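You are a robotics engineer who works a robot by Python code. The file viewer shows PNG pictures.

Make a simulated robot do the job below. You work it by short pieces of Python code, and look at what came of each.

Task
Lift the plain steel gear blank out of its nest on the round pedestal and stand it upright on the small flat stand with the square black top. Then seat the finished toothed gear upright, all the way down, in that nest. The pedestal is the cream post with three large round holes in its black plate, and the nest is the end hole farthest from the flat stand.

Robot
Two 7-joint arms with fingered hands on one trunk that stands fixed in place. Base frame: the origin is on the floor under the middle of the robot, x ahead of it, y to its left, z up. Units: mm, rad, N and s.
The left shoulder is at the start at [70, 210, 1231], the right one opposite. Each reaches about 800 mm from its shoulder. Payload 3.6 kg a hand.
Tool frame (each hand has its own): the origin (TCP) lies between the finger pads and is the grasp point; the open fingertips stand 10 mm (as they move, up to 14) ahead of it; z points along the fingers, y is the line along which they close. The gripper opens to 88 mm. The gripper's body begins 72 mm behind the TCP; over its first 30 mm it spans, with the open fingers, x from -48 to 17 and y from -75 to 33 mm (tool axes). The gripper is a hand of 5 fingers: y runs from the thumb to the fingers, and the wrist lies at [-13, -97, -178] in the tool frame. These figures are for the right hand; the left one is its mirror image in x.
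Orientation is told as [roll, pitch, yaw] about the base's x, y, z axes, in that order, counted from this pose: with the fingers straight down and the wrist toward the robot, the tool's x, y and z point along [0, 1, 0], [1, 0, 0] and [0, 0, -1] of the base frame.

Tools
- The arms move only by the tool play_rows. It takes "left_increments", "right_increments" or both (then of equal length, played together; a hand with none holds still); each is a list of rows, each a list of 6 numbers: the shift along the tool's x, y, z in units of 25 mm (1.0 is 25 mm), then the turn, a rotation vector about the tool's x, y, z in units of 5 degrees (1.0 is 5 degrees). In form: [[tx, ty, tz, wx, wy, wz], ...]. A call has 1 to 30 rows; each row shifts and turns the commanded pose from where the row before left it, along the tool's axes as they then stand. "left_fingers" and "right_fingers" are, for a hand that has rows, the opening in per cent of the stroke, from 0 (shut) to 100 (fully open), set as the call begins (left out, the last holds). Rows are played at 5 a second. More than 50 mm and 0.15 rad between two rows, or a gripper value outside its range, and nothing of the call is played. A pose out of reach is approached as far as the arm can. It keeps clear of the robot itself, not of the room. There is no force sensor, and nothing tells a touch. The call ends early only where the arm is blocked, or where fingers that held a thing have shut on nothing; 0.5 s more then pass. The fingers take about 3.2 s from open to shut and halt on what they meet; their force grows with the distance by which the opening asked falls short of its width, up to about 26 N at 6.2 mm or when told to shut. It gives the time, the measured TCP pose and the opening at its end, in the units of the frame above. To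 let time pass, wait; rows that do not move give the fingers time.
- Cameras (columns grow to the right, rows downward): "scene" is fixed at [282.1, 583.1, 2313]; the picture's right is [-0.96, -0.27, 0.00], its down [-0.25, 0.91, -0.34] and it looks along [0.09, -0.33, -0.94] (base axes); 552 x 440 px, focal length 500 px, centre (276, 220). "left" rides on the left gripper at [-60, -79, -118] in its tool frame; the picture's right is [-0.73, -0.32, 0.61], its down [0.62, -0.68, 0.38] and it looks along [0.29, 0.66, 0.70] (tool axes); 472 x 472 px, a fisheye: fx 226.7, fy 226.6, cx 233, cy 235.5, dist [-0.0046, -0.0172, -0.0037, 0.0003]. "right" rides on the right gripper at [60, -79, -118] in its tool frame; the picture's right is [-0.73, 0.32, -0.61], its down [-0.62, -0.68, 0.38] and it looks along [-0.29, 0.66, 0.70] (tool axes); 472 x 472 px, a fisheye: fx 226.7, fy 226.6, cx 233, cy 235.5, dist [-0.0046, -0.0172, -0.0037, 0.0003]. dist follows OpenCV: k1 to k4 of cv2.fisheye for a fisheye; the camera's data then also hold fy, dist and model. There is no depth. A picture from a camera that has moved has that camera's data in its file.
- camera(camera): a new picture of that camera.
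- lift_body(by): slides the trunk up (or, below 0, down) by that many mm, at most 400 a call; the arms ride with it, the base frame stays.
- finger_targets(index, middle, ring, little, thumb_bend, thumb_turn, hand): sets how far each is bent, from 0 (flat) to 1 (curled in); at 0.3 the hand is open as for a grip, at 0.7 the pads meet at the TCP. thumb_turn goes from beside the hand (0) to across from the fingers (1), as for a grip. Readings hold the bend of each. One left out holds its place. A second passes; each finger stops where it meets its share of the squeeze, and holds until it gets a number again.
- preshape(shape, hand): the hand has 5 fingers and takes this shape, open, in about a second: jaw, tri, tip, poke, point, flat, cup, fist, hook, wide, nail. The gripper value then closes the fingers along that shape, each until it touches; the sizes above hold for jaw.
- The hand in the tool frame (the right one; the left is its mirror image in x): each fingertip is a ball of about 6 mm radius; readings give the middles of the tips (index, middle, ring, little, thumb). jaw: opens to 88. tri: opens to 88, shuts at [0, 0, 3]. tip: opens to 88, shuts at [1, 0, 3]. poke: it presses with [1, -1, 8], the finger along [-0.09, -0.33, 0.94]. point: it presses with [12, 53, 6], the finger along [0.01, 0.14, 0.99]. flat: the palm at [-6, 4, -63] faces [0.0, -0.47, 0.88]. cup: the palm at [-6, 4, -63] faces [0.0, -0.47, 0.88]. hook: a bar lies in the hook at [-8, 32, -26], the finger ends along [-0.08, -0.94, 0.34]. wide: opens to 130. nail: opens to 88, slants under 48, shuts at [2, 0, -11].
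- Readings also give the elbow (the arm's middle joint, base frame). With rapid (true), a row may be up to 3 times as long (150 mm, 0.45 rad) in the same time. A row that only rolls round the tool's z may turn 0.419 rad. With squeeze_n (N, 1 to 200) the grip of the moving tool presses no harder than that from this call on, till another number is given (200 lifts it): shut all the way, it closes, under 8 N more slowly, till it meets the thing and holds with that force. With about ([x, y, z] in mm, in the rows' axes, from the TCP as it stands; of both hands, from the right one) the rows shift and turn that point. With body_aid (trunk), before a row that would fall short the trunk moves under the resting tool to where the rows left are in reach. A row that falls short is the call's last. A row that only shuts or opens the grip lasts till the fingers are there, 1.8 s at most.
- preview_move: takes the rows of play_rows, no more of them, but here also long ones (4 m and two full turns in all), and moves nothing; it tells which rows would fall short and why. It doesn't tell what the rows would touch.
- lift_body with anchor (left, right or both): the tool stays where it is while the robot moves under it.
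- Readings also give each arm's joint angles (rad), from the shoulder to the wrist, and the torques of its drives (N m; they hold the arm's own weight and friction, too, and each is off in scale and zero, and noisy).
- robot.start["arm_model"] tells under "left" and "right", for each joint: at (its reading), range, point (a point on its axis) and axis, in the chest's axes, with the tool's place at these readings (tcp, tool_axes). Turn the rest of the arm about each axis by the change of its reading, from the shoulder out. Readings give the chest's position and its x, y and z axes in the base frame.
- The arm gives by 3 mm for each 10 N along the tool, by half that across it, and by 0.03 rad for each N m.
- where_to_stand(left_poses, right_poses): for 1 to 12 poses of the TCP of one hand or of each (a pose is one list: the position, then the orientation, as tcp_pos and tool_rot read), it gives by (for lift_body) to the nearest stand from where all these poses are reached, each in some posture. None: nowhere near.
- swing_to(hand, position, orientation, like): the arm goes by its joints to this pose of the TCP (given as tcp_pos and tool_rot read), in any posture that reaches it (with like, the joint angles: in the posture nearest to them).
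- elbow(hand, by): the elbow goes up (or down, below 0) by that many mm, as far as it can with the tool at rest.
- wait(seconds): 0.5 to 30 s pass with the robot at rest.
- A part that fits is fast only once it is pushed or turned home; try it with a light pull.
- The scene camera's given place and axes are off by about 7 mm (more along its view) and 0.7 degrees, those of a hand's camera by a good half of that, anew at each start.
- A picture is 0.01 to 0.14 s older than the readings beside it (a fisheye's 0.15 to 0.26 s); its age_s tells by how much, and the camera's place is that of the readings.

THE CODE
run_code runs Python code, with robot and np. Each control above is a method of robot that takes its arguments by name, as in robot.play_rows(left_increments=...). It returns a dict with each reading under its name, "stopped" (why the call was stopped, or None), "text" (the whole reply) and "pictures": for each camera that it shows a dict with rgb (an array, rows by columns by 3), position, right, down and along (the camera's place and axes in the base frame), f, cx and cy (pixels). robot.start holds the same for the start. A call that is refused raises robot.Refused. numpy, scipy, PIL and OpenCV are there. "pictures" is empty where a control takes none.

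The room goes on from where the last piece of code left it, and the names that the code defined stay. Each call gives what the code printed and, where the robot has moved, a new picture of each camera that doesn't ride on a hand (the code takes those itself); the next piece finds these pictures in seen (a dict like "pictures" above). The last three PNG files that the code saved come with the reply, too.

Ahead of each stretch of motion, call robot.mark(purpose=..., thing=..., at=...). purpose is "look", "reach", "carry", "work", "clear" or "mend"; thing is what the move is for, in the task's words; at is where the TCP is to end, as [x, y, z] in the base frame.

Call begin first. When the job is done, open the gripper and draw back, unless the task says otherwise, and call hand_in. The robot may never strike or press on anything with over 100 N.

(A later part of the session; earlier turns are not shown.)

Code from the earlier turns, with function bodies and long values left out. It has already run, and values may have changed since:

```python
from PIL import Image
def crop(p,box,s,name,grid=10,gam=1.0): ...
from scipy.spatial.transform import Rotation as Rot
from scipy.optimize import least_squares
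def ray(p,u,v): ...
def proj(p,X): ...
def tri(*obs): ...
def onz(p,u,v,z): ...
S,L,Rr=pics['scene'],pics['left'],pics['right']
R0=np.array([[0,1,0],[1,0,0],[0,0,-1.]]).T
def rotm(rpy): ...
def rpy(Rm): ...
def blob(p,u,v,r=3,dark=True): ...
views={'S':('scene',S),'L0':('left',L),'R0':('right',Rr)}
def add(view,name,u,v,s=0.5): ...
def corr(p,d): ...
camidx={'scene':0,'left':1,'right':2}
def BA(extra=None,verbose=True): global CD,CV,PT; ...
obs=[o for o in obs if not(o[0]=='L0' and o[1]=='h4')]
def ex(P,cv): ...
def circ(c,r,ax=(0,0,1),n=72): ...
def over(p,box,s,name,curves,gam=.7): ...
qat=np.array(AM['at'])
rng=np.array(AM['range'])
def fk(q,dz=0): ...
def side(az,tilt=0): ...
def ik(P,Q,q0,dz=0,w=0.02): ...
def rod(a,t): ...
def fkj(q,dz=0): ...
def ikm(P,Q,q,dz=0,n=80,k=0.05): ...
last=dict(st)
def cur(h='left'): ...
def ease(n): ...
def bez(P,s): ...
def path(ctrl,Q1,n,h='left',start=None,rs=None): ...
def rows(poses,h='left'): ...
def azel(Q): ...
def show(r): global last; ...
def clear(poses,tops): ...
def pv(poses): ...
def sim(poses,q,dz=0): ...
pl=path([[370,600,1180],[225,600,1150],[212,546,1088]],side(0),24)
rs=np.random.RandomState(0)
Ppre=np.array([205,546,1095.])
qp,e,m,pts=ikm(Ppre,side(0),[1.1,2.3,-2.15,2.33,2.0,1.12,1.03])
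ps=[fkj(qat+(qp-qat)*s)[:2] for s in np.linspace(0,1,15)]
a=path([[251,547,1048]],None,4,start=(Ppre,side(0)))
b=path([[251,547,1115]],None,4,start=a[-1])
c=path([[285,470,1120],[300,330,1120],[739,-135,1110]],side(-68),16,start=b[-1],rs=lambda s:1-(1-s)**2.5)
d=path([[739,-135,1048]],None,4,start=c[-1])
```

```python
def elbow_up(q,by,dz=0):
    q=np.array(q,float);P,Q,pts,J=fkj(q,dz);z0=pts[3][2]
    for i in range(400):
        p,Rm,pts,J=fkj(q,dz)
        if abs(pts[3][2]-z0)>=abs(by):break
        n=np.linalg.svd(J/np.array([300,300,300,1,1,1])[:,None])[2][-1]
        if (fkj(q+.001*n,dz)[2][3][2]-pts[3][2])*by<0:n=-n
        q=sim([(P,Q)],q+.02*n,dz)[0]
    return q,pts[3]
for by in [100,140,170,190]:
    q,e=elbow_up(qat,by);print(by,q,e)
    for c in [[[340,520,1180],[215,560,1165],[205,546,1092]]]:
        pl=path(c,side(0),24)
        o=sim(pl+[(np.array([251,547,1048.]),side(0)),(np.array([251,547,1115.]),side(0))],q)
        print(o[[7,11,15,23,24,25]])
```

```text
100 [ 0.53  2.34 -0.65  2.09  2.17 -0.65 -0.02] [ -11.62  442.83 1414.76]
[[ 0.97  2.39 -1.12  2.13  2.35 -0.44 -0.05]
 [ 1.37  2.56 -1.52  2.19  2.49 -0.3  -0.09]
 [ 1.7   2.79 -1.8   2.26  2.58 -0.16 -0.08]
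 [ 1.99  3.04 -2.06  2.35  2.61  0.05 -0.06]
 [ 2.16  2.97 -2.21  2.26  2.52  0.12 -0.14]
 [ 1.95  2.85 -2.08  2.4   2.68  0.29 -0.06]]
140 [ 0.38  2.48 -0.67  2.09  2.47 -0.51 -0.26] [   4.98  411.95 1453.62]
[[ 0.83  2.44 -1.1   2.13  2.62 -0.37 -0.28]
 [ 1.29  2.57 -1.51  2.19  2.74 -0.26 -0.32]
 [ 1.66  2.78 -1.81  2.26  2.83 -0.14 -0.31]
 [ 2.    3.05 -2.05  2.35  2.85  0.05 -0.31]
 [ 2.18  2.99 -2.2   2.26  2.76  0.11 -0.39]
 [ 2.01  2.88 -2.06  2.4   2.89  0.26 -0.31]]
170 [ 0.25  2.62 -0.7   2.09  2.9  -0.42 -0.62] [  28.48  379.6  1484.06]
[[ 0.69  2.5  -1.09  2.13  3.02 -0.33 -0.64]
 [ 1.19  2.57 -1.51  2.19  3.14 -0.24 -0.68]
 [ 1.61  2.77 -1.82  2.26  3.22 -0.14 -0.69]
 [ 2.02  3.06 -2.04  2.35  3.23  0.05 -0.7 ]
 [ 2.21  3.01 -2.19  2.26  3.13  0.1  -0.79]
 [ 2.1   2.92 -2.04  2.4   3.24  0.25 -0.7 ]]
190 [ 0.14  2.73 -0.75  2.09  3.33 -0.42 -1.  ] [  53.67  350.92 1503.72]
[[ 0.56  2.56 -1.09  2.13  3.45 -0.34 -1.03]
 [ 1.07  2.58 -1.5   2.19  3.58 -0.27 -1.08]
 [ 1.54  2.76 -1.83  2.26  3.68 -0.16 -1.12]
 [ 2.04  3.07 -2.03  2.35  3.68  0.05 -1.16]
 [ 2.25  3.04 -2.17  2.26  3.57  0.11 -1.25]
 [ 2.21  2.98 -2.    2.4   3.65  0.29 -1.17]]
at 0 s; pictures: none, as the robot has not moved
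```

```python
def path2(ctrl,Q1,n,bulge,h='left',start=None):
    ps=path(ctrl,Q1,n,h,start);s=ease(n)
    return [(P,Rot.from_rotvec(np.array(bulge)*4*t*(1-t)).as_matrix()@Q) for (P,Q),t in zip(ps,s)]
for bul in [[0,0,0],[0,0,.5],[0,0,-.5],[0,-.5,0],[.5,0,0],[-.5,0,0]]:
    for c in [[[400,500,1200],[300,560,1190],[215,546,1095]],[[370,640,1180],[240,640,1150],[215,546,1095]]]:
        pl=path2(c,side(0),28,bul)
        more=[(np.array([251,547,1048.]),side(0)),(np.array([251,547,1115.]),side(0))]
        o=sim(pl+more,qat)
        print(bul,o[27],pv(pl+more)[:190])
```

```text
[0, 0, 0] [ 1.82  2.91 -2.13  2.36  1.96  0.26  0.67] every row is in reach
[0, 0, 0] [ 1.97  3.   -2.07  2.36  2.47  0.11  0.08] left hand would fall short: row 18, 19, 20, 21, 22, 23, 24, 25, 26, 27, 28, 29, 30 (row 18: joint 2 at its end (1 is at the shoulder); short by 8.0 mm and 0.07 rad; another posture of the ar
[0, 0, 0.5] [ 2.03  3.03 -2.05  2.36  0.04 -0.09  2.49] left hand would fall short: row 16, 17, 18, 19, 20, 21, 22, 23, 24, 25, 26, 27, 28, 29, 30 (row 16: joint 4 at its end (1 is at the shoulder); short by 14.0 mm and 0.105 rad; another posture
[0, 0, 0.5] [ 2.07  3.05 -2.03  2.36  0.52 -0.1   1.99] every row is in reach
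[0, 0, -0.5] [ 2.01  3.02 -2.06  2.36  2.88  0.09 -0.34] left hand would fall short: row 20, 21, 22, 23, 24, 25, 26, 27, 28, 29, 30 (row 20: joint 2, 5 at its end (1 is at the shoulder); short by 12.0 mm and 0.105 rad; another posture of the arm r
[0, 0, -0.5] [ 2.02  3.02 -2.05  2.36  3.05  0.09 -0.52] left hand would fall short: row 20, 21, 22, 23, 24, 25, 26, 27, 28, 29, 30 (row 20: joint 2, 5 at its end (1 is at the shoulder); short by 6.0 mm and 0.052 rad; another posture of the arm re
[0, -0.5, 0] [ 1.97  2.99 -2.08  2.36  2.46  0.11  0.1 ] left hand would fall short: row 15, 16, 17, 18, 19, 20, 21, 22, 23, 24, 25, 26, 27, 28, 29, 30 (row 15: joint 2, 5 at its end (1 is at the shoulder); short by 4.0 mm and 0.035 rad; another p
[0, -0.5, 0] [ 2.    3.01 -2.06  2.36  2.76  0.09 -0.22] left hand would fall short: row 16, 17, 18, 19, 20, 21, 22, 23, 24, 25, 26, 27, 28, 29, 30 (row 16: joint 2, 5 at its end (1 is at the shoulder); short by 11.0 mm and 0.087 rad; another post
[0.5, 0, 0] [ 2.2   3.11 -1.97  2.36  1.11 -0.21  1.35] left hand would fall short: row 17, 18, 19, 20, 21, 22, 23, 24, 25, 26, 27, 28, 29, 30 (row 17: joint 2 at its end (1 is at the shoulder); short by 7.0 mm and 0.052 rad; another posture of t
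[0.5, 0, 0] [ 1.96  2.99 -2.08  2.36  2.41  0.12  0.16] left hand would fall short: row 17, 18, 19, 20, 21, 22, 23, 24, 25, 26, 27, 28, 29, 30 (row 17: joint 2 at its end (1 is at the shoulder); short by 10.0 mm and 0.105 rad; another posture of 
[-0.5, 0, 0] [ 1.94  2.98 -2.09  2.36  2.28  0.14  0.29] left hand would fall short: row 19, 20, 21, 22, 23, 24, 25, 26, 27, 28, 29, 30 (row 19: joint 2, 5 at its end (1 is at the shoulder); short by 16.0 mm and 0.087 rad; another posture of the a
[-0.5, 0, 0] [ 1.98  3.   -2.07  2.36  2.57  0.1  -0.02] left hand would fall short: row 19, 20, 21, 22, 23, 24, 25, 26, 27, 28, 29, 30 (row 19: joint 2, 5 at its end (1 is at the shoulder); short by 10.0 mm and 0.07 rad; another posture of the ar
at 0 s; pictures: scene
```

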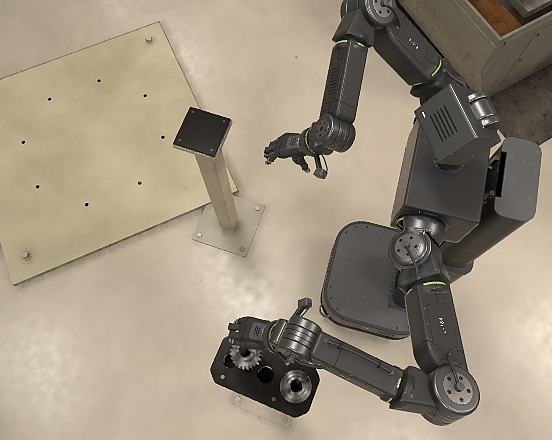

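```python
pl=path([[400,500,1200],[300,560,1190],[213,546,1095]],side(0),26)
pr=path([[420,-250,1160]],Rot.from_euler('z',0.15).as_matrix()@R0,26,'right')
cl=clear(pl,[PT['btop'],PT['gtop']]);print(cl)
rl,rr=rows(pl),rows(pr,'right')
t=robot.preview_move(left_increments=rl,right_increments=rr)['text'];print(t)
def snap(name,c='left',save=True):
    r=robot.camera(camera=c);p=r['pictures'][c];views[name]=(c,p);POSE[name]=cur()
    if save: Image.fromarray((255*(p['rgb']/255)**.8).astype(np.uint8)).resize((944,944),Image.BICUBIC).save(name+'.png')
    return p
POSE={'L0':cur()}
if t.startswith('every') and min(cl)>=28:
    robot.mark(purpose='reach',thing='plain steel gear blank',at=[213,546,1095])
    show(robot.play_rows(left_increments=rl,right_increments=rr))
    snap('L1');snap('R1','right')
```

```text
[57, 59, 60, 62, 65, 67, 69, 71, 72, 72, 73, 74, 77, 80, 85, 86, 76, 68, 57, 47, 40, 37, 37, 38, 39, 39]
every row is in reach
left fingertips at the last pose, as now bent (base frame): [[214.0, 594.0, 1100.0], [215.0, 595.0, 1086.0], [212.0, 595.0, 1072.0], [196.0, 593.0, 1059.0], [213.0, 495.0, 1095.0]]
right fingertips at the last pose, as now bent (base frame): [[467.0, -240.0, 1158.0], [470.0, -253.0, 1157.0], [473.0, -267.0, 1160.0], [473.0, -280.0, 1176.0], [370.0, -259.0, 1159.0]]
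stopped None t 5.8
left_tcp_pos [211.7, 546.1, 1093.7]
left_width 87.5
left_bend [0.3, 0.3, 0.3, 0.3, 0.3, 0.97]
left_fingertips [[-6.0, 48.8, 1.5], [9.3, 50.2, 2.9], [23.4, 49.6, -0.1], [36.2, 48.6, -15.7], [-0.2, -49.6, 1.2]]
left_joint angles [1.009, 2.409, -2.18, 2.351, 1.878, 1.145, 1.159]
left_joint torques [-4.11, 5.85, 2.78, 0.41, -0.34, 0.55, 0.01]
left_elbow [-117.8, 432.3, 1329.3]
right_tcp_pos [420.3, -252.0, 1158.6]
chest position [1.3, 0.1, 1229.5]
az,tilt,roll [ 0.12 -0.41  0.34]
at 6 s; pictures: scene, L1.png, R1.png
```

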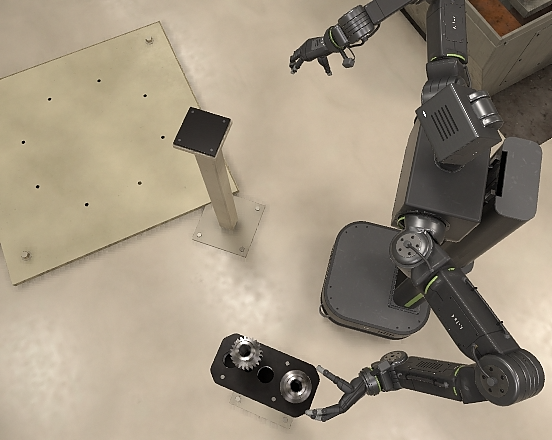

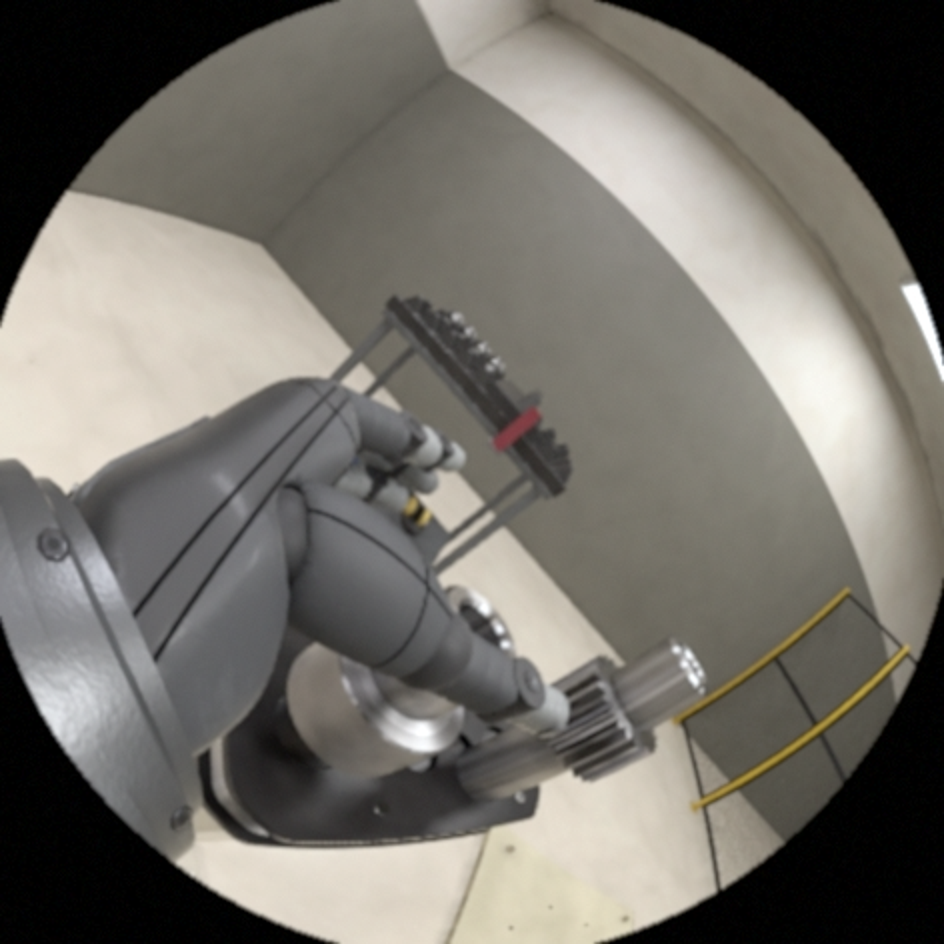

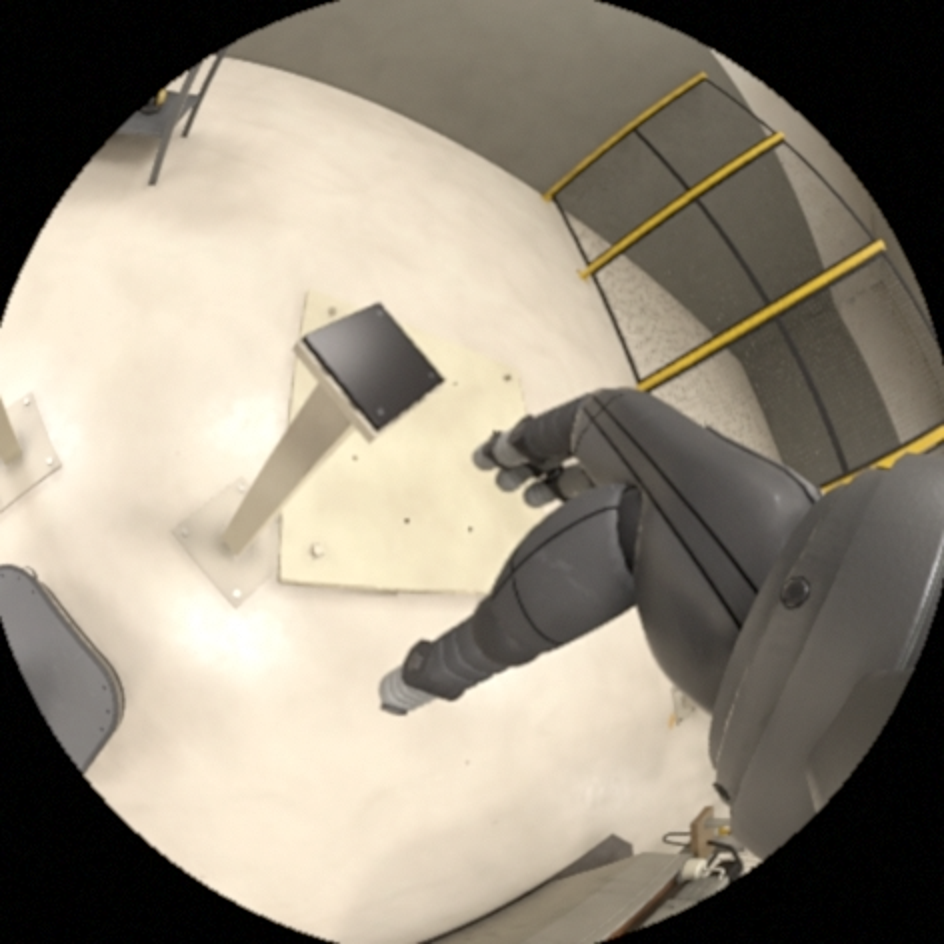

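```python
S1=seen['scene']
def cv(name): c,p=views[name];return CV[name] if name in CV else corr(p,CD[camidx[c]])
def part(t,ax=(0,0,1),hub=54,th=30,ln=175):
    ax=np.array(ax,float);return [circ(t,23,ax),circ(t-ax*hub,23,ax),circ(t-ax*hub,40,ax),circ(t-ax*(hub+th),40,ax),circ(t-ax*ln,21.5,ax)]
cs=part(PT['btop'])+[circ(PT['mid'],22)]+part(PT['gtop'])+[np.array([PT['h%d'%i] for i in range(1,9)])]
over(cv('L1'),(95,280,365,472),4,'a.png',cs)
crop(S1,(200,325,360,435),7,'b.png',gam=.7)
over(cv('R1'),(80,135,270,310),6,'c.png',[np.array(list(PT.values()))],gam=1)
```

```text
at 6 s; pictures: a.png, b.png, c.png
```

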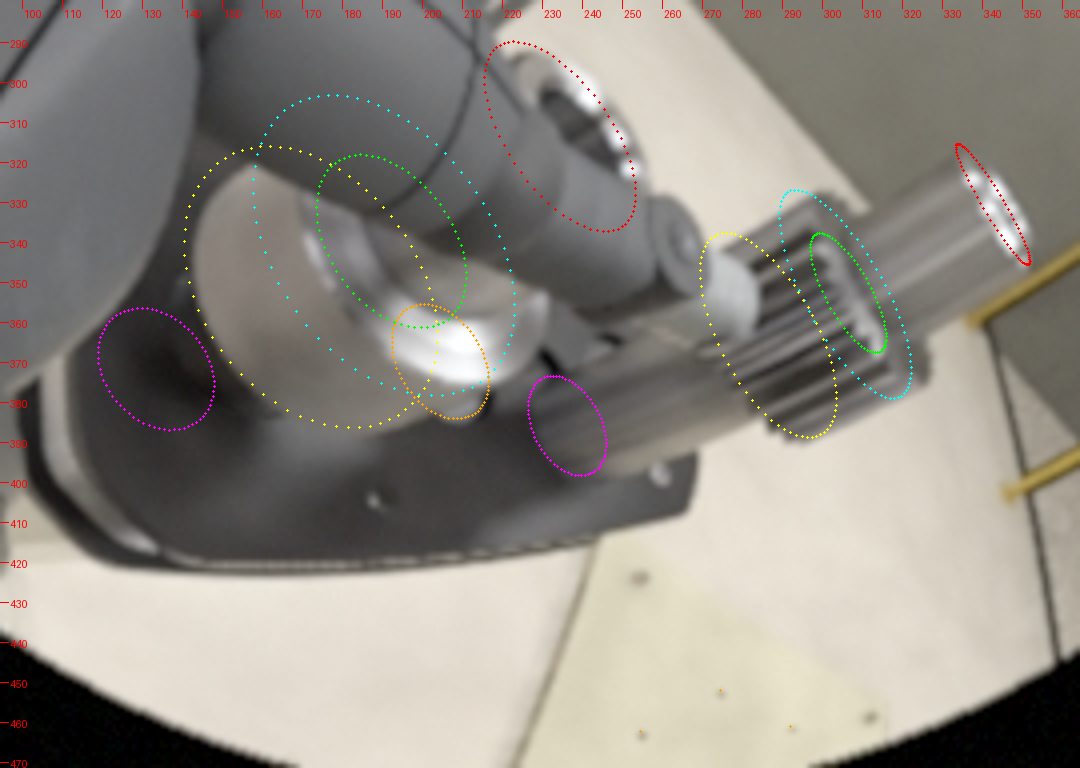

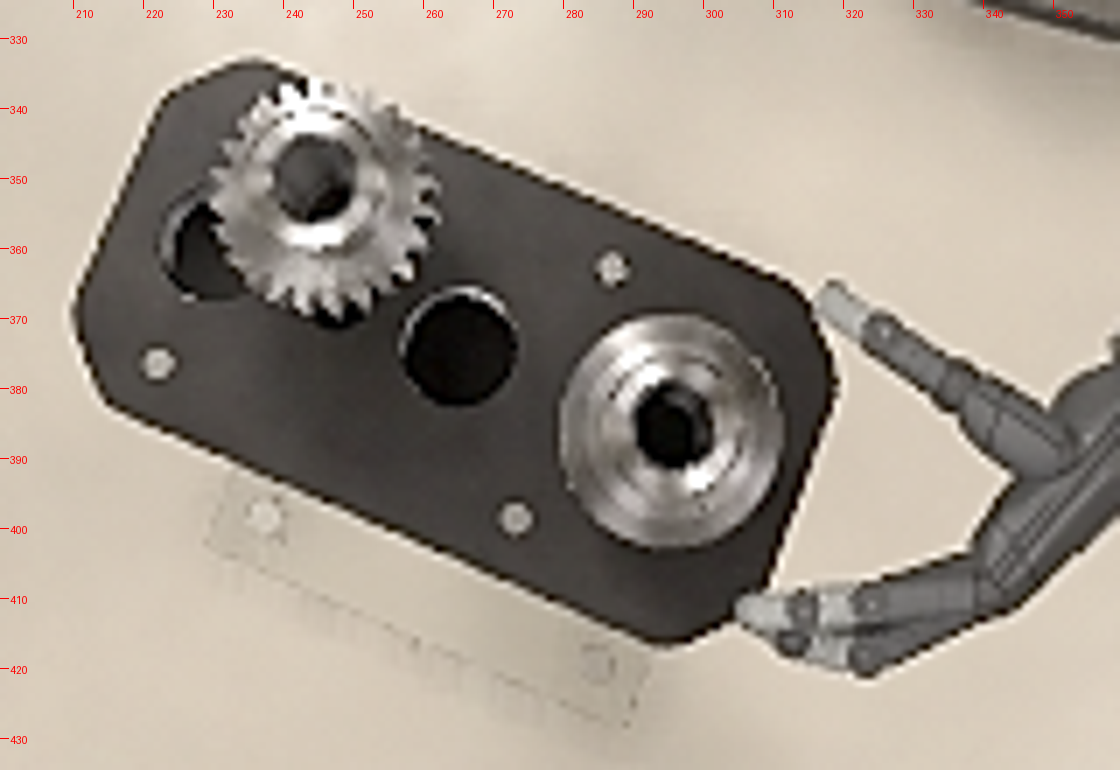

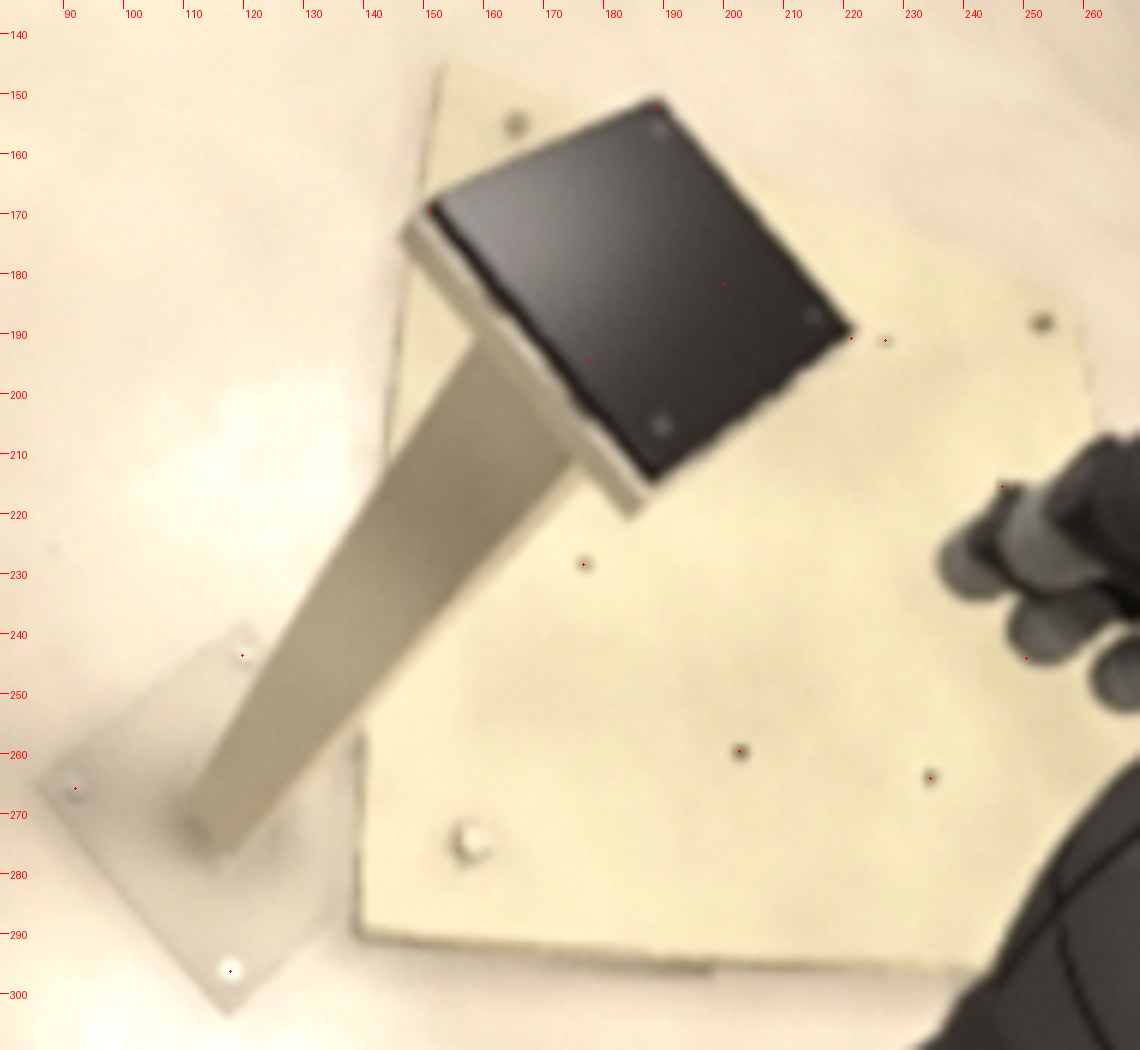

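```python
L1=views['L1'][1];R1=views['R1'][1]
def auto(v,names,r=3,dark=True,s=.3):
    for n in names:
        uv=proj(cv(v),PT[n])[0];b=blob(views[v][1],*uv,r,dark);print(v,n,uv,b);add(v,n,*b,s)
auto('L1',['h1','h8','h7']);auto('R1',['h2','h3','h4'])
add('R1','h7',227,191.3,.4);add('R1','b1',92,265.8,.6);add('R1','b2',117.8,296,.6)
add('R1','f0',24.5,230,.7);add('R1','f2',13,201,.7)
for n,uv in zip('ABCD',[(189.3,150.3),(151.7,167.5),(188.7,214.3),(222.3,189)]):add('R1',n,*uv,.6)
add('S','pb',*blob(S1,287,363,4,False),.25);add('L0','pb',*blob(L,335,371,5,False),.25);add('L1','pb',189,404.3,.7)
add('L0','pc',*blob(L,303,290,5,False),.3);add('L1','pc',259.7,397.8,.6)
obs=[o for o in obs if not(o[0]=='S' and o[1]=='gtop')];add('S','gtop',244.4,350,.3)
add('L1','gtop',343.8,333,.7);add('L1','btop',237,314,1)
T1,Q1=cur();tp1=np.array([[0,-50,1],[-5,49,2]])@Q1.T+T1
def ex(P,cv):
    z=np.array([P['h%d'%i][2] for i in range(1,9)]); r=list((z-z.mean())/0.5)
    z=np.array([P[k][2] for k in ['b0','b1','b2','f0','f1','f2','f3']]); r+=list((z-z.mean())/1.5)+[(z.mean()-15)/8]
    z=np.array([P[k][2] for k in 'ABCD' if k in P]); r+=list((z-z.mean())/0.3)
    z=np.array([P[k][2] for k in ['mid','pa','pb','pc','pd','far','nest'] if k in P]); r+=list((z-z.mean())/0.7)
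    r+=list(((proj(cv['S'],tp1)-[[319,367.5],[307.5,411.7]])/.8).ravel())
    return r
BA(ex);print(proj(CV['S'],tp1))
cs=part(PT['btop'])+[circ(PT['mid'],22)]+part(PT['gtop'])
over(cv('L1'),(125,280,365,430),5,'a.png',cs)
over(CV['L0'],(205,260,385,460),5,'b.png',cs)
```

```text
L1 h1 [254.72 462.38] (np.float64(255.08), np.float64(463.47))
L1 h8 [274.58 452.08] (np.float64(274.8), np.float64(453.16))
L1 h7 [292.21 461.13] (np.float64(292.7), np.float64(462.09))
R1 h2 [176.82 228.58] (np.float64(177.01), np.float64(228.59))
R1 h3 [202.78 259.78] (np.float64(202.98), np.float64(259.89))
R1 h4 [234.59 264.32] (np.float64(234.58), np.float64(264.1))
cost 19.257775492675556
[[ 1.34  0.79  3.55 -0.39 -0.39  0.35]
 [-0.38 -0.88  8.58 -0.06  0.19  0.05]
 [-0.4   0.59 -3.14 -0.38  0.25 -0.26]]
A [813.6 -69.  889. ] [3.2 2.6 2.8] [('S', [0.1, -0.0]), ('L0', [-0.6, -0.2]), ('R1', [-0.2, 0.3])]
B [670.8 -59.9 889. ] [2.6 2.4 2.8] [('S', [0.3, -0.4]), ('L0', [-0.1, 0.3]), ('R0', [0.4, -1.3]), ('R1', [-0.4, 0.3])]
C [ 660. -200.  889.] [2.9 2.7 2.8] [('S', [0.4, 0.2]), ('R1', [0.3, -0.3])]
D [ 804.  -210.1  889. ] [3.4 2.9 2.8] [('S', [-0.2, -0.1]), ('L0', [-0.2, -0.4]), ('R1', [-0.4, 0.3])]
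b0 [854.4 -29.   15.2] [4.8 3.9 6.3] [('S', [0.0, 0.3]), ('L0', [-0.4, -0.4]), ('R0', [0.1, 0.6])]
b1 [633.8 -14.5  15.3] [4.  3.5 6.3] [('S', [0.1, 0.2]), ('L0', [0.0, 0.1]), ('R0', [0.3, -0.1]), ('R1', [0.1, 0.0])]
b2 [ 621.2 -233.5   15.3] [4.3 4.2 6.3] [('S', [-0.2, 0.1]), ('L0', [-0.2, -0.2]), ('R0', [-0.2, 0.3]), ('R1', [0.1, 0.3])]
btop [ 253.   547.3 1061. ] [1.1 1.2 1.3] [('S', [-0.0, 0.3]), ('L0', [-0.2, 0.1]), ('L1', [0.2, 1.3])]
f0 [435.1 414.8  15.2] [3.4 3.1 6.3] [('L0', [0.1, -0.1]), ('R0', [-0.3, -0.2]), ('R1', [0.2, 0.2])]
f1 [215.3 441.4  15.1] [3.5 3.2 6.3] [('L0', [0.1, -0.2]), ('R0', [-0.3, -0.0])]
f2 [461.8 634.1  15.2] [3.4 3.2 6.3] [('S', [-0.2, -0.1]), ('R0', [-0.2, 0.4]), ('R1', [0.1, -0.5])]
f3 [240.9 661.5  15.2] [3.3 3.3 6.3] [('S', [-0.1, -0.0]), ('R0', [-0.1, 0.1])]
gtop [ 389.4  504.2 1109.9] [1.2 1.1 1.4] [('L0', [0.7, -0.0]), ('S', [-0.1, 0.1]), ('L1', [0.4, -0.4])]
h1 [1431.1  -28.8   37.1] [6.9 3.8 7.3] [('S', [-0.0, 0.0]), ('L0', [0.2, 0.0]), ('R0', [0.0, -0.1]), ('L1', [0.0, -0.0])]
h2 [1219.6 -204.5   37.1] [6.  4.2 7.3] [('S', [0.1, -0.1]), ('L0', [-0.0, 0.0]), ('R0', [0.0, -0.1]), ('R1', [-0.1, -0.1])]
h3 [1194.7 -477.    37.1] [6.2 5.3 7.3] [('S', [0.0, -0.0]), ('L0', [0.0, -0.1]), ('R1', [-0.0, -0.1])]
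h4 [1369.6 -687.4   37.1] [7.3 6.3 7.3] [('S', [-0.1, 0.1]), ('L0', [0.0, 0.1]), ('R1', [0.1, 0.2])]
h5 [1642.5 -711.7   37.1] [8.6 6.7 7.3] [('S', [-0.1, 0.0]), ('L0', [0.1, 0.0])]
h6 [1853.2 -537.    37.1] [9.5 6.1 7.3] [('S', [0.0, 0.0]), ('L0', [-0.0, -0.0])]
h7 [1878.4 -264.4   37.1] [9.4 5.1 7.3] [('S', [0.0, -0.0]), ('L0', [0.0, 0.0]), ('R0', [-0.0, 0.0]), ('L1', [-0.1, -0.0]), ('R1', [0.1, -0.2])]
h8 [1704.3  -54.2   37.1] [8.3 4.2 7.3] [('S', [-0.0, 0.0]), ('L0', [-0.0, 0.2]), ('R0', [0.1, 0.1]), ('L1', [0.1, -0.0])]
mid [335.1 535.8 936.3] [1.3 1.3 1.7] [('S', [0.2, -0.3]), ('L0', [-0.2, 0.0])]
pa [298.2 590.1 936.3] [1.1 1.3 1.6] [('S', [0.0, -0.0]), ('L0', [-0.0, 0.0])]
pb [286.6 494.6 936.2] [1.1 1.1 1.6] [('S', [0.1, -0.1]), ('L0', [0.0, -0.0]), ('L1', [0.2, -0.8])]
pc [429.9 477.2 936.7] [1.6 1.2 1.6] [('L0', [-0.1, -0.1]), ('L1', [-0.6, 0.3])]
[[318.23 367.7 ]
 [307.78 411.44]]
at 6 s; pictures: a.png, b.png
```

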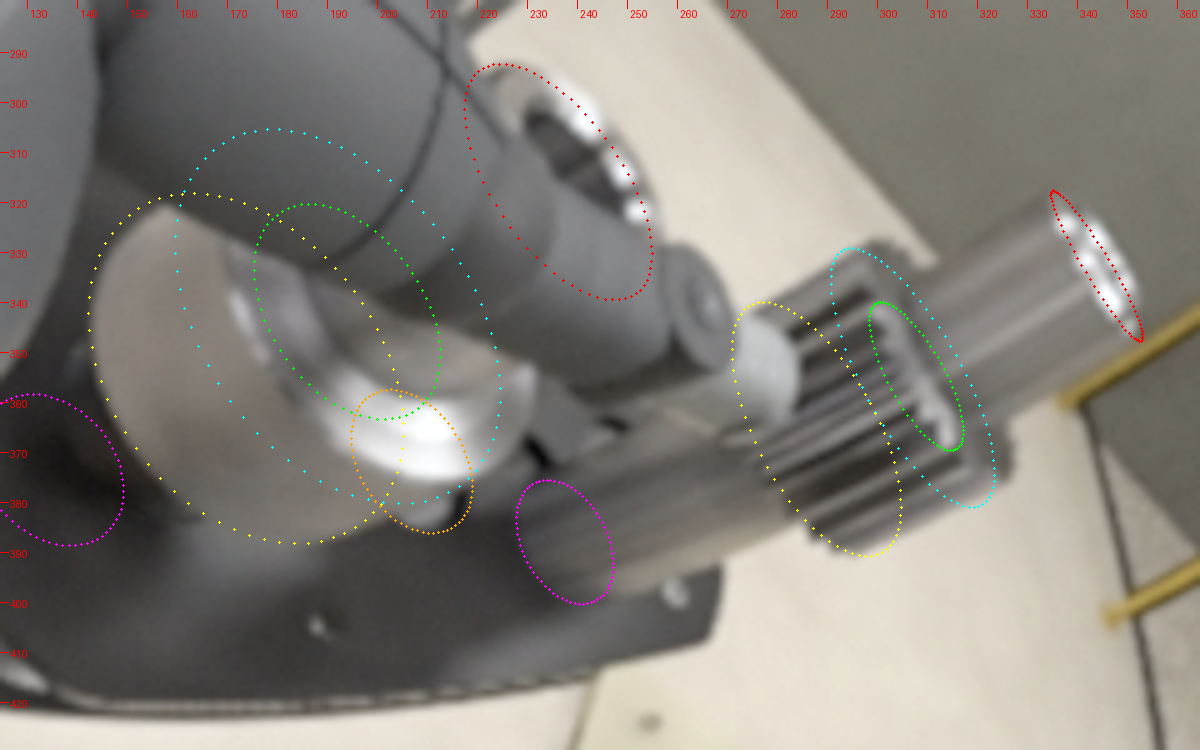

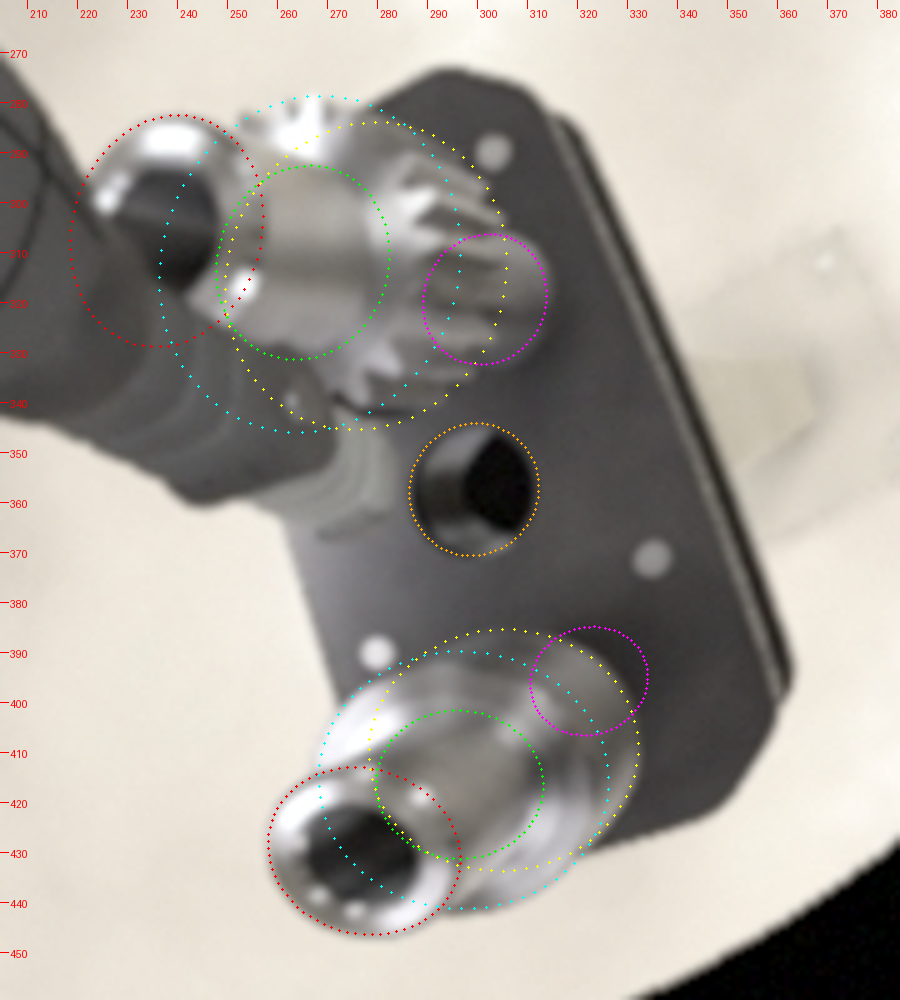

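```python
def fitc(p,pts,c,r=None):
    def f(x): return [np.linalg.norm(onz(p,u,v,x[0])[:2]-c[:2])-(r or x[1]) for u,v in pts]
    s=least_squares(f,[c[2]-45,30]);return s.x,s.fun
p=cv('L1')
print(fitc(p,[(169,330),(171,345),(185,363),(200,373),(212,376),(225,371),(231,358)],PT['btop']))
print(fitc(p,[(186,337),(192,346),(202,354),(213,357),(222,356)],PT['btop'],23))
b=PT['btop']+[0,0,1.5];g=PT['gtop']+[0,0,1.5]
over(p,(135,280,275,400),8,'a.png',part(b,hub=47,th=38),gam=1)
over(p,(220,305,365,410),7,'b.png',part(g,hub=47,th=38),gam=1)
```

```text
(array([1016.98,   39.01]), array([-1.38,  1.43,  0.13, -0.24, -0.02, -0.16,  0.24]))
(array([1021.15,   30.  ]), array([ 1.58,  0.43, -0.93, -1.06,  2.44]))
at 6 s; pictures: a.png, b.png
```

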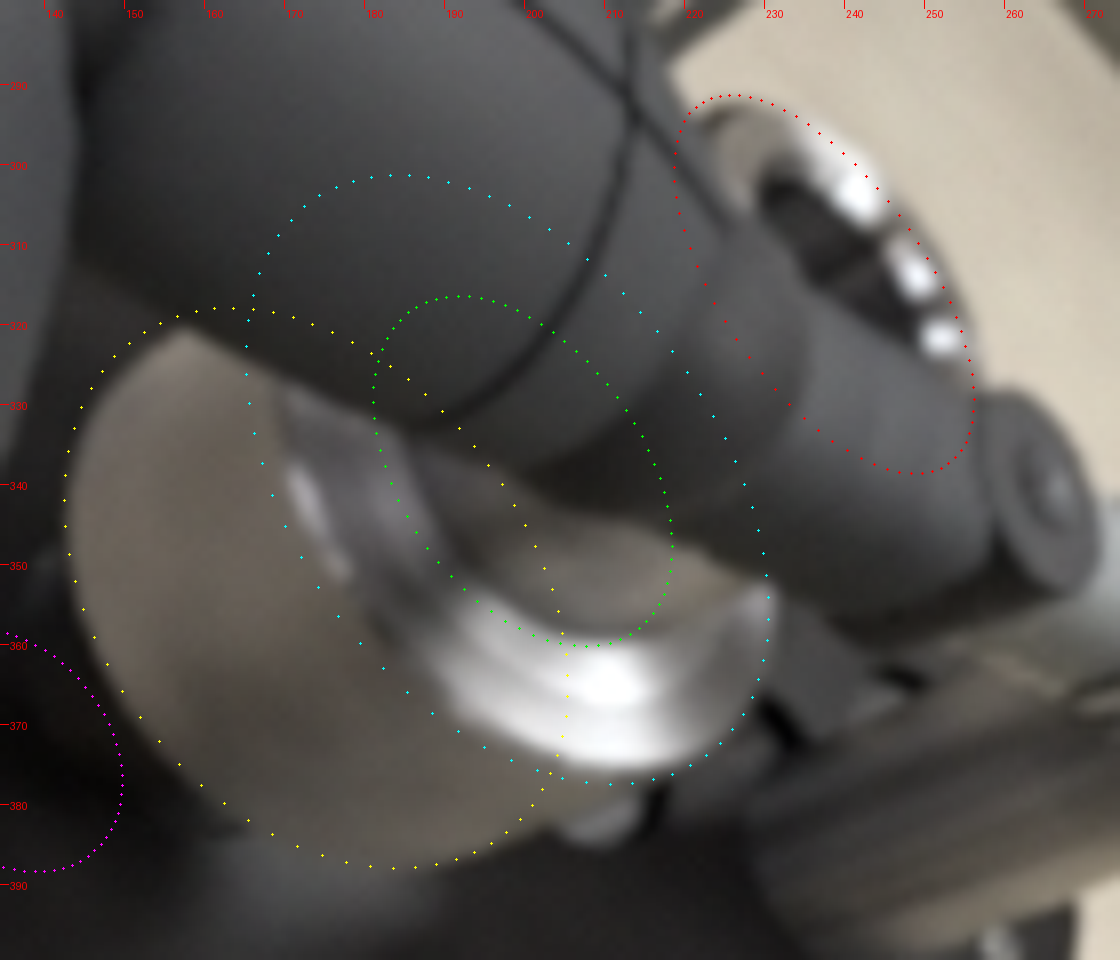

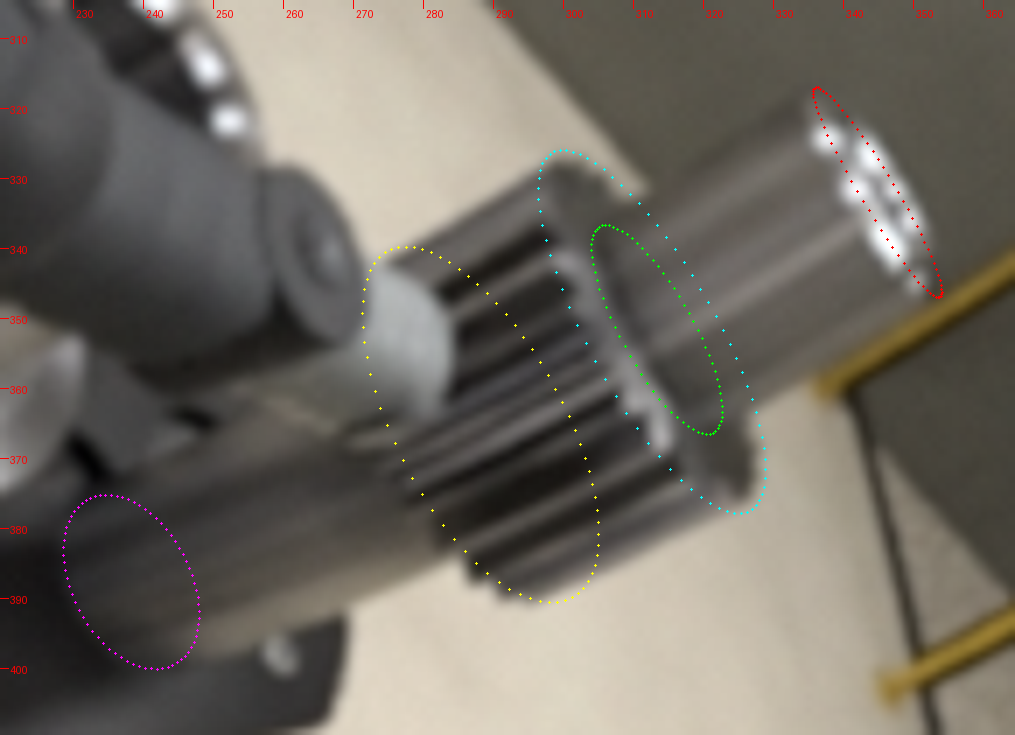

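```python
def go(poses,**k):
    r=robot.play_rows(left_increments=rows(poses),**k);show(r);return r
robot.mark(purpose='reach',thing='plain steel gear blank',at=[253.5,547.3,1050.5])
go(path([[235,547,1055],[253.5,547.3,1050.5]],side(0),8))
snap('L2')
crop(robot.camera(camera='scene')['pictures']['scene'],(260,345,360,435),9,'b.png',gam=.7)
over(cv('L2'),(130,160,310,400),4,'a.png',part(b,hub=46,th=39))
```

```text
stopped None t 7.8
left_tcp_pos [253.5, 545.1, 1050.2]
left_width 87.5
left_bend [0.3, 0.3, 0.3, 0.3, 0.3, 0.97]
left_fingertips [[-6.0, 48.8, 1.5], [9.3, 50.2, 2.9], [23.4, 49.6, -0.1], [36.2, 48.6, -15.7], [-0.2, -49.6, 1.2]]
left_joint angles [1.122, 2.197, -2.25, 2.271, 1.99, 1.21, 1.033]
left_joint torques [-2.26, 4.78, 2.56, 0.37, -0.33, 0.53, 0.03]
left_elbow [-82.2, 472.1, 1283.5]
right_tcp_pos [420.0, -252.0, 1158.3]
chest position [1.5, 0.3, 1229.5]
az,tilt,roll [ 0.01  0.33 -0.23]
at 8 s; pictures: scene, L2.png, b.png, a.png
```

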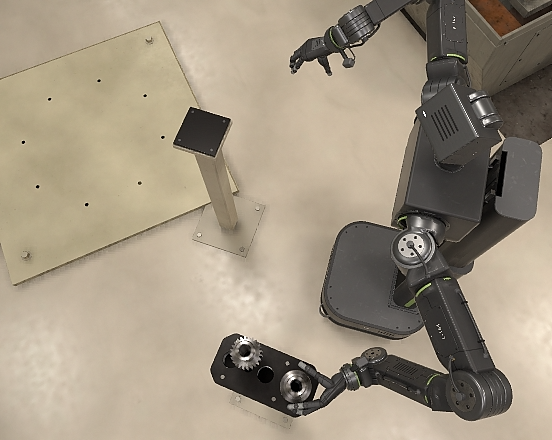

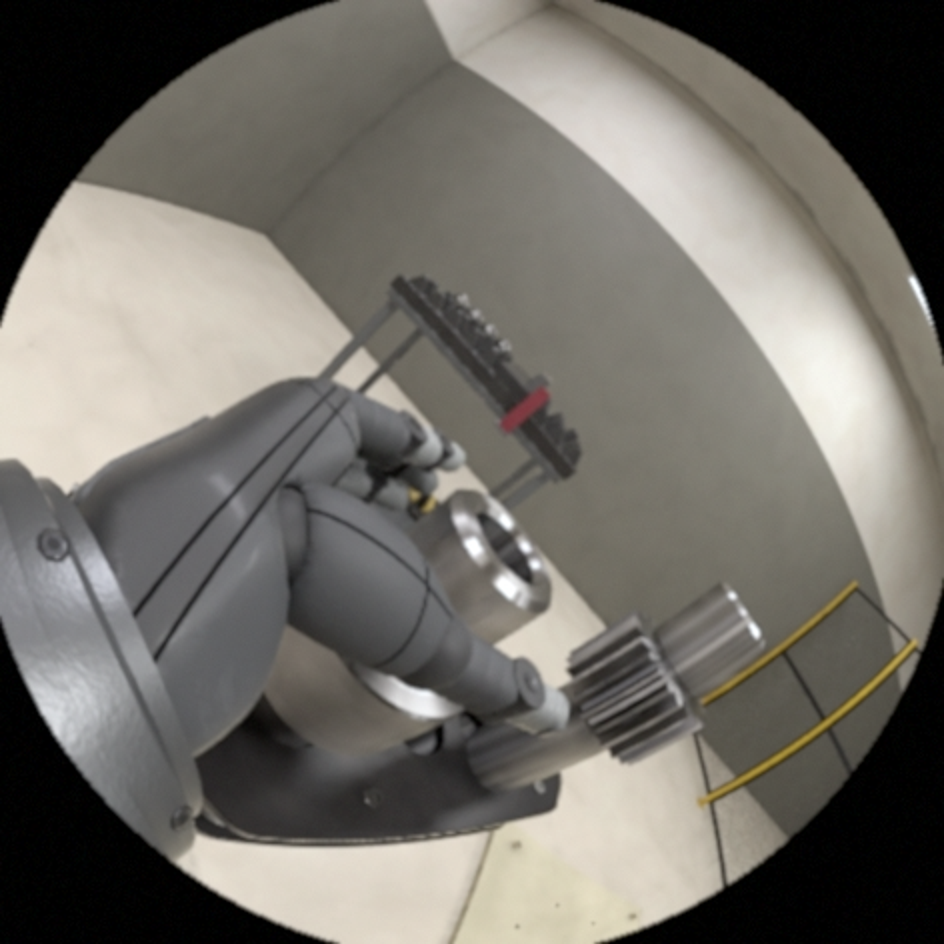

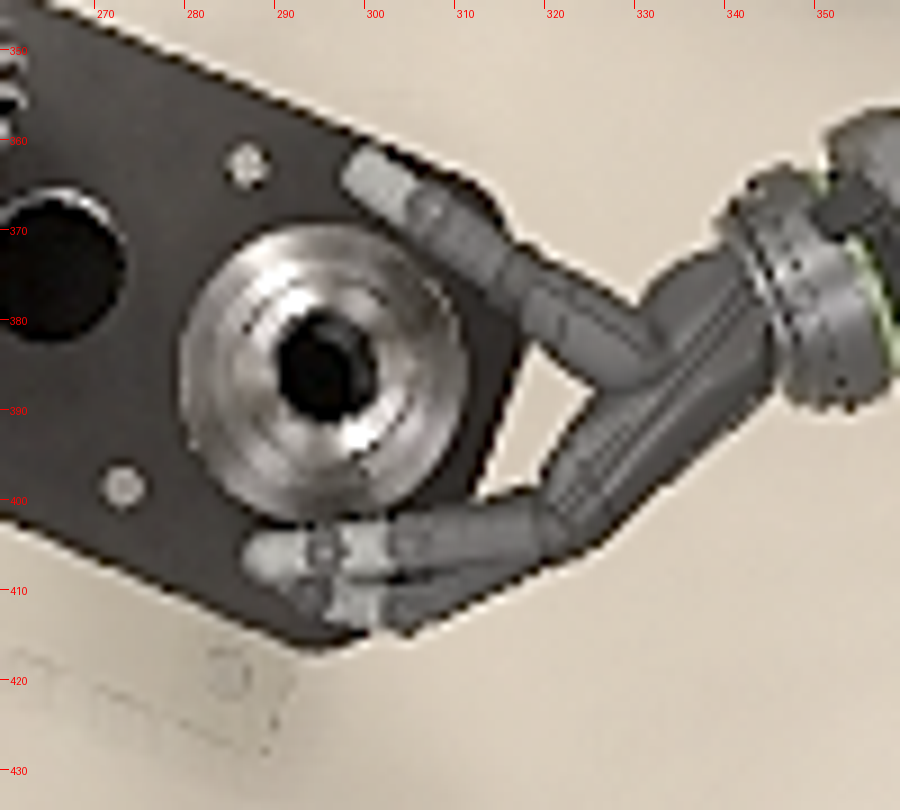

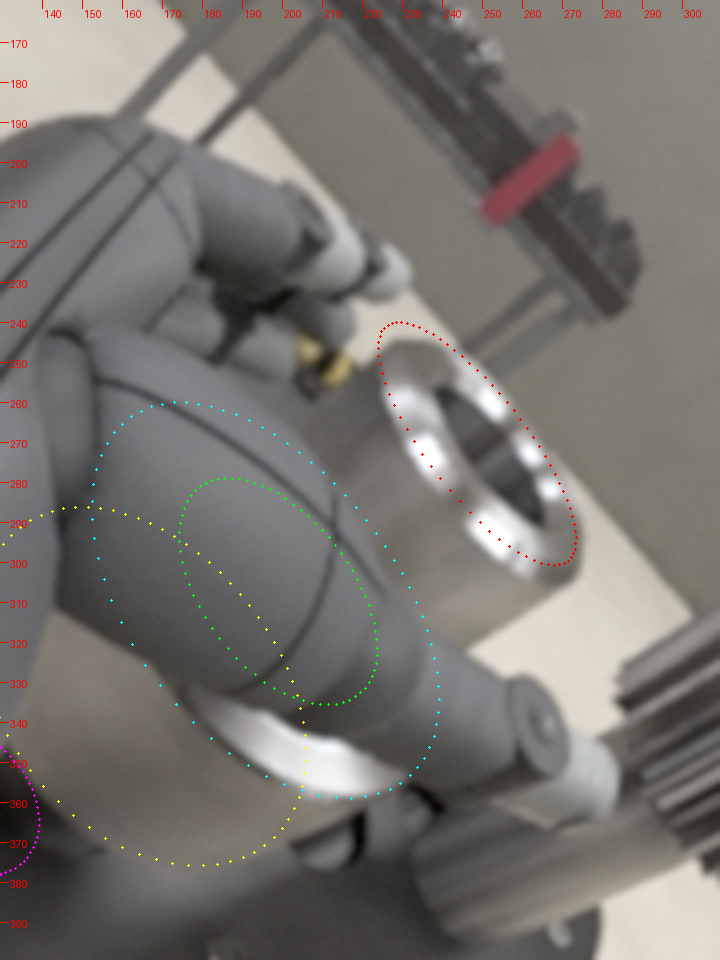

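```python
tq_empty=np.array(last['left_joint torques']);q_empty=np.array(last['left_joint angles'])
r=robot.finger_targets(index=.7,middle=.7,ring=.7,little=.25,thumb_bend=.7,hand='left');show(r);print(r['text'][:300])
snap('L3')
def sc(box=(260,345,360,435),s=9,name='b.png'):
    p=robot.camera(camera='scene')['pictures']['scene'];crop(p,box,s,name,gam=.7);return p
sc()
```

```text
stopped None t 9.4
left_tcp_pos [253.5, 545.6, 1050.2]
left_width 38.9
left_bend [0.49, 0.48, 0.49, 0.27, 0.36, 0.98]
left_fingertips [[-7.3, 26.8, 5.4], [11.7, 26.9, 7.9], [26.5, 26.8, 3.4], [38.6, 50.4, -17.3], [-2.9, -27.0, 4.2]]
left_joint angles [1.124, 2.196, -2.251, 2.265, 1.986, 1.213, 1.031]
left_joint torques [-3.15, 4.94, 2.48, 0.78, -0.37, 0.21, 0.22]
left_elbow [-82.2, 472.1, 1283.5]
right_tcp_pos [419.8, -251.9, 1158.4]
chest position [1.3, 0.3, 1229.5]
az,tilt,roll [-0.1   0.33  0.17]
time_s: 9.4
left_tcp_pos: [253.5, 545.6, 1050.2]
left_tool_rot: [-1.565, -0.003, 1.569]
left_width: 38.9
left_shape: fingers
left_bend: [0.49, 0.48, 0.49, 0.27, 0.36, 0.98]
left_fingertips: [[-7.3, 26.8, 5.4], [11.7, 26.9, 7.9], [26.5, 26.8, 3.4], [38.6, 50.4, -17.3], [-2.9, -27.0, 4.2]]
left_joint
at 9 s; pictures: scene, L3.png, b.png
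```

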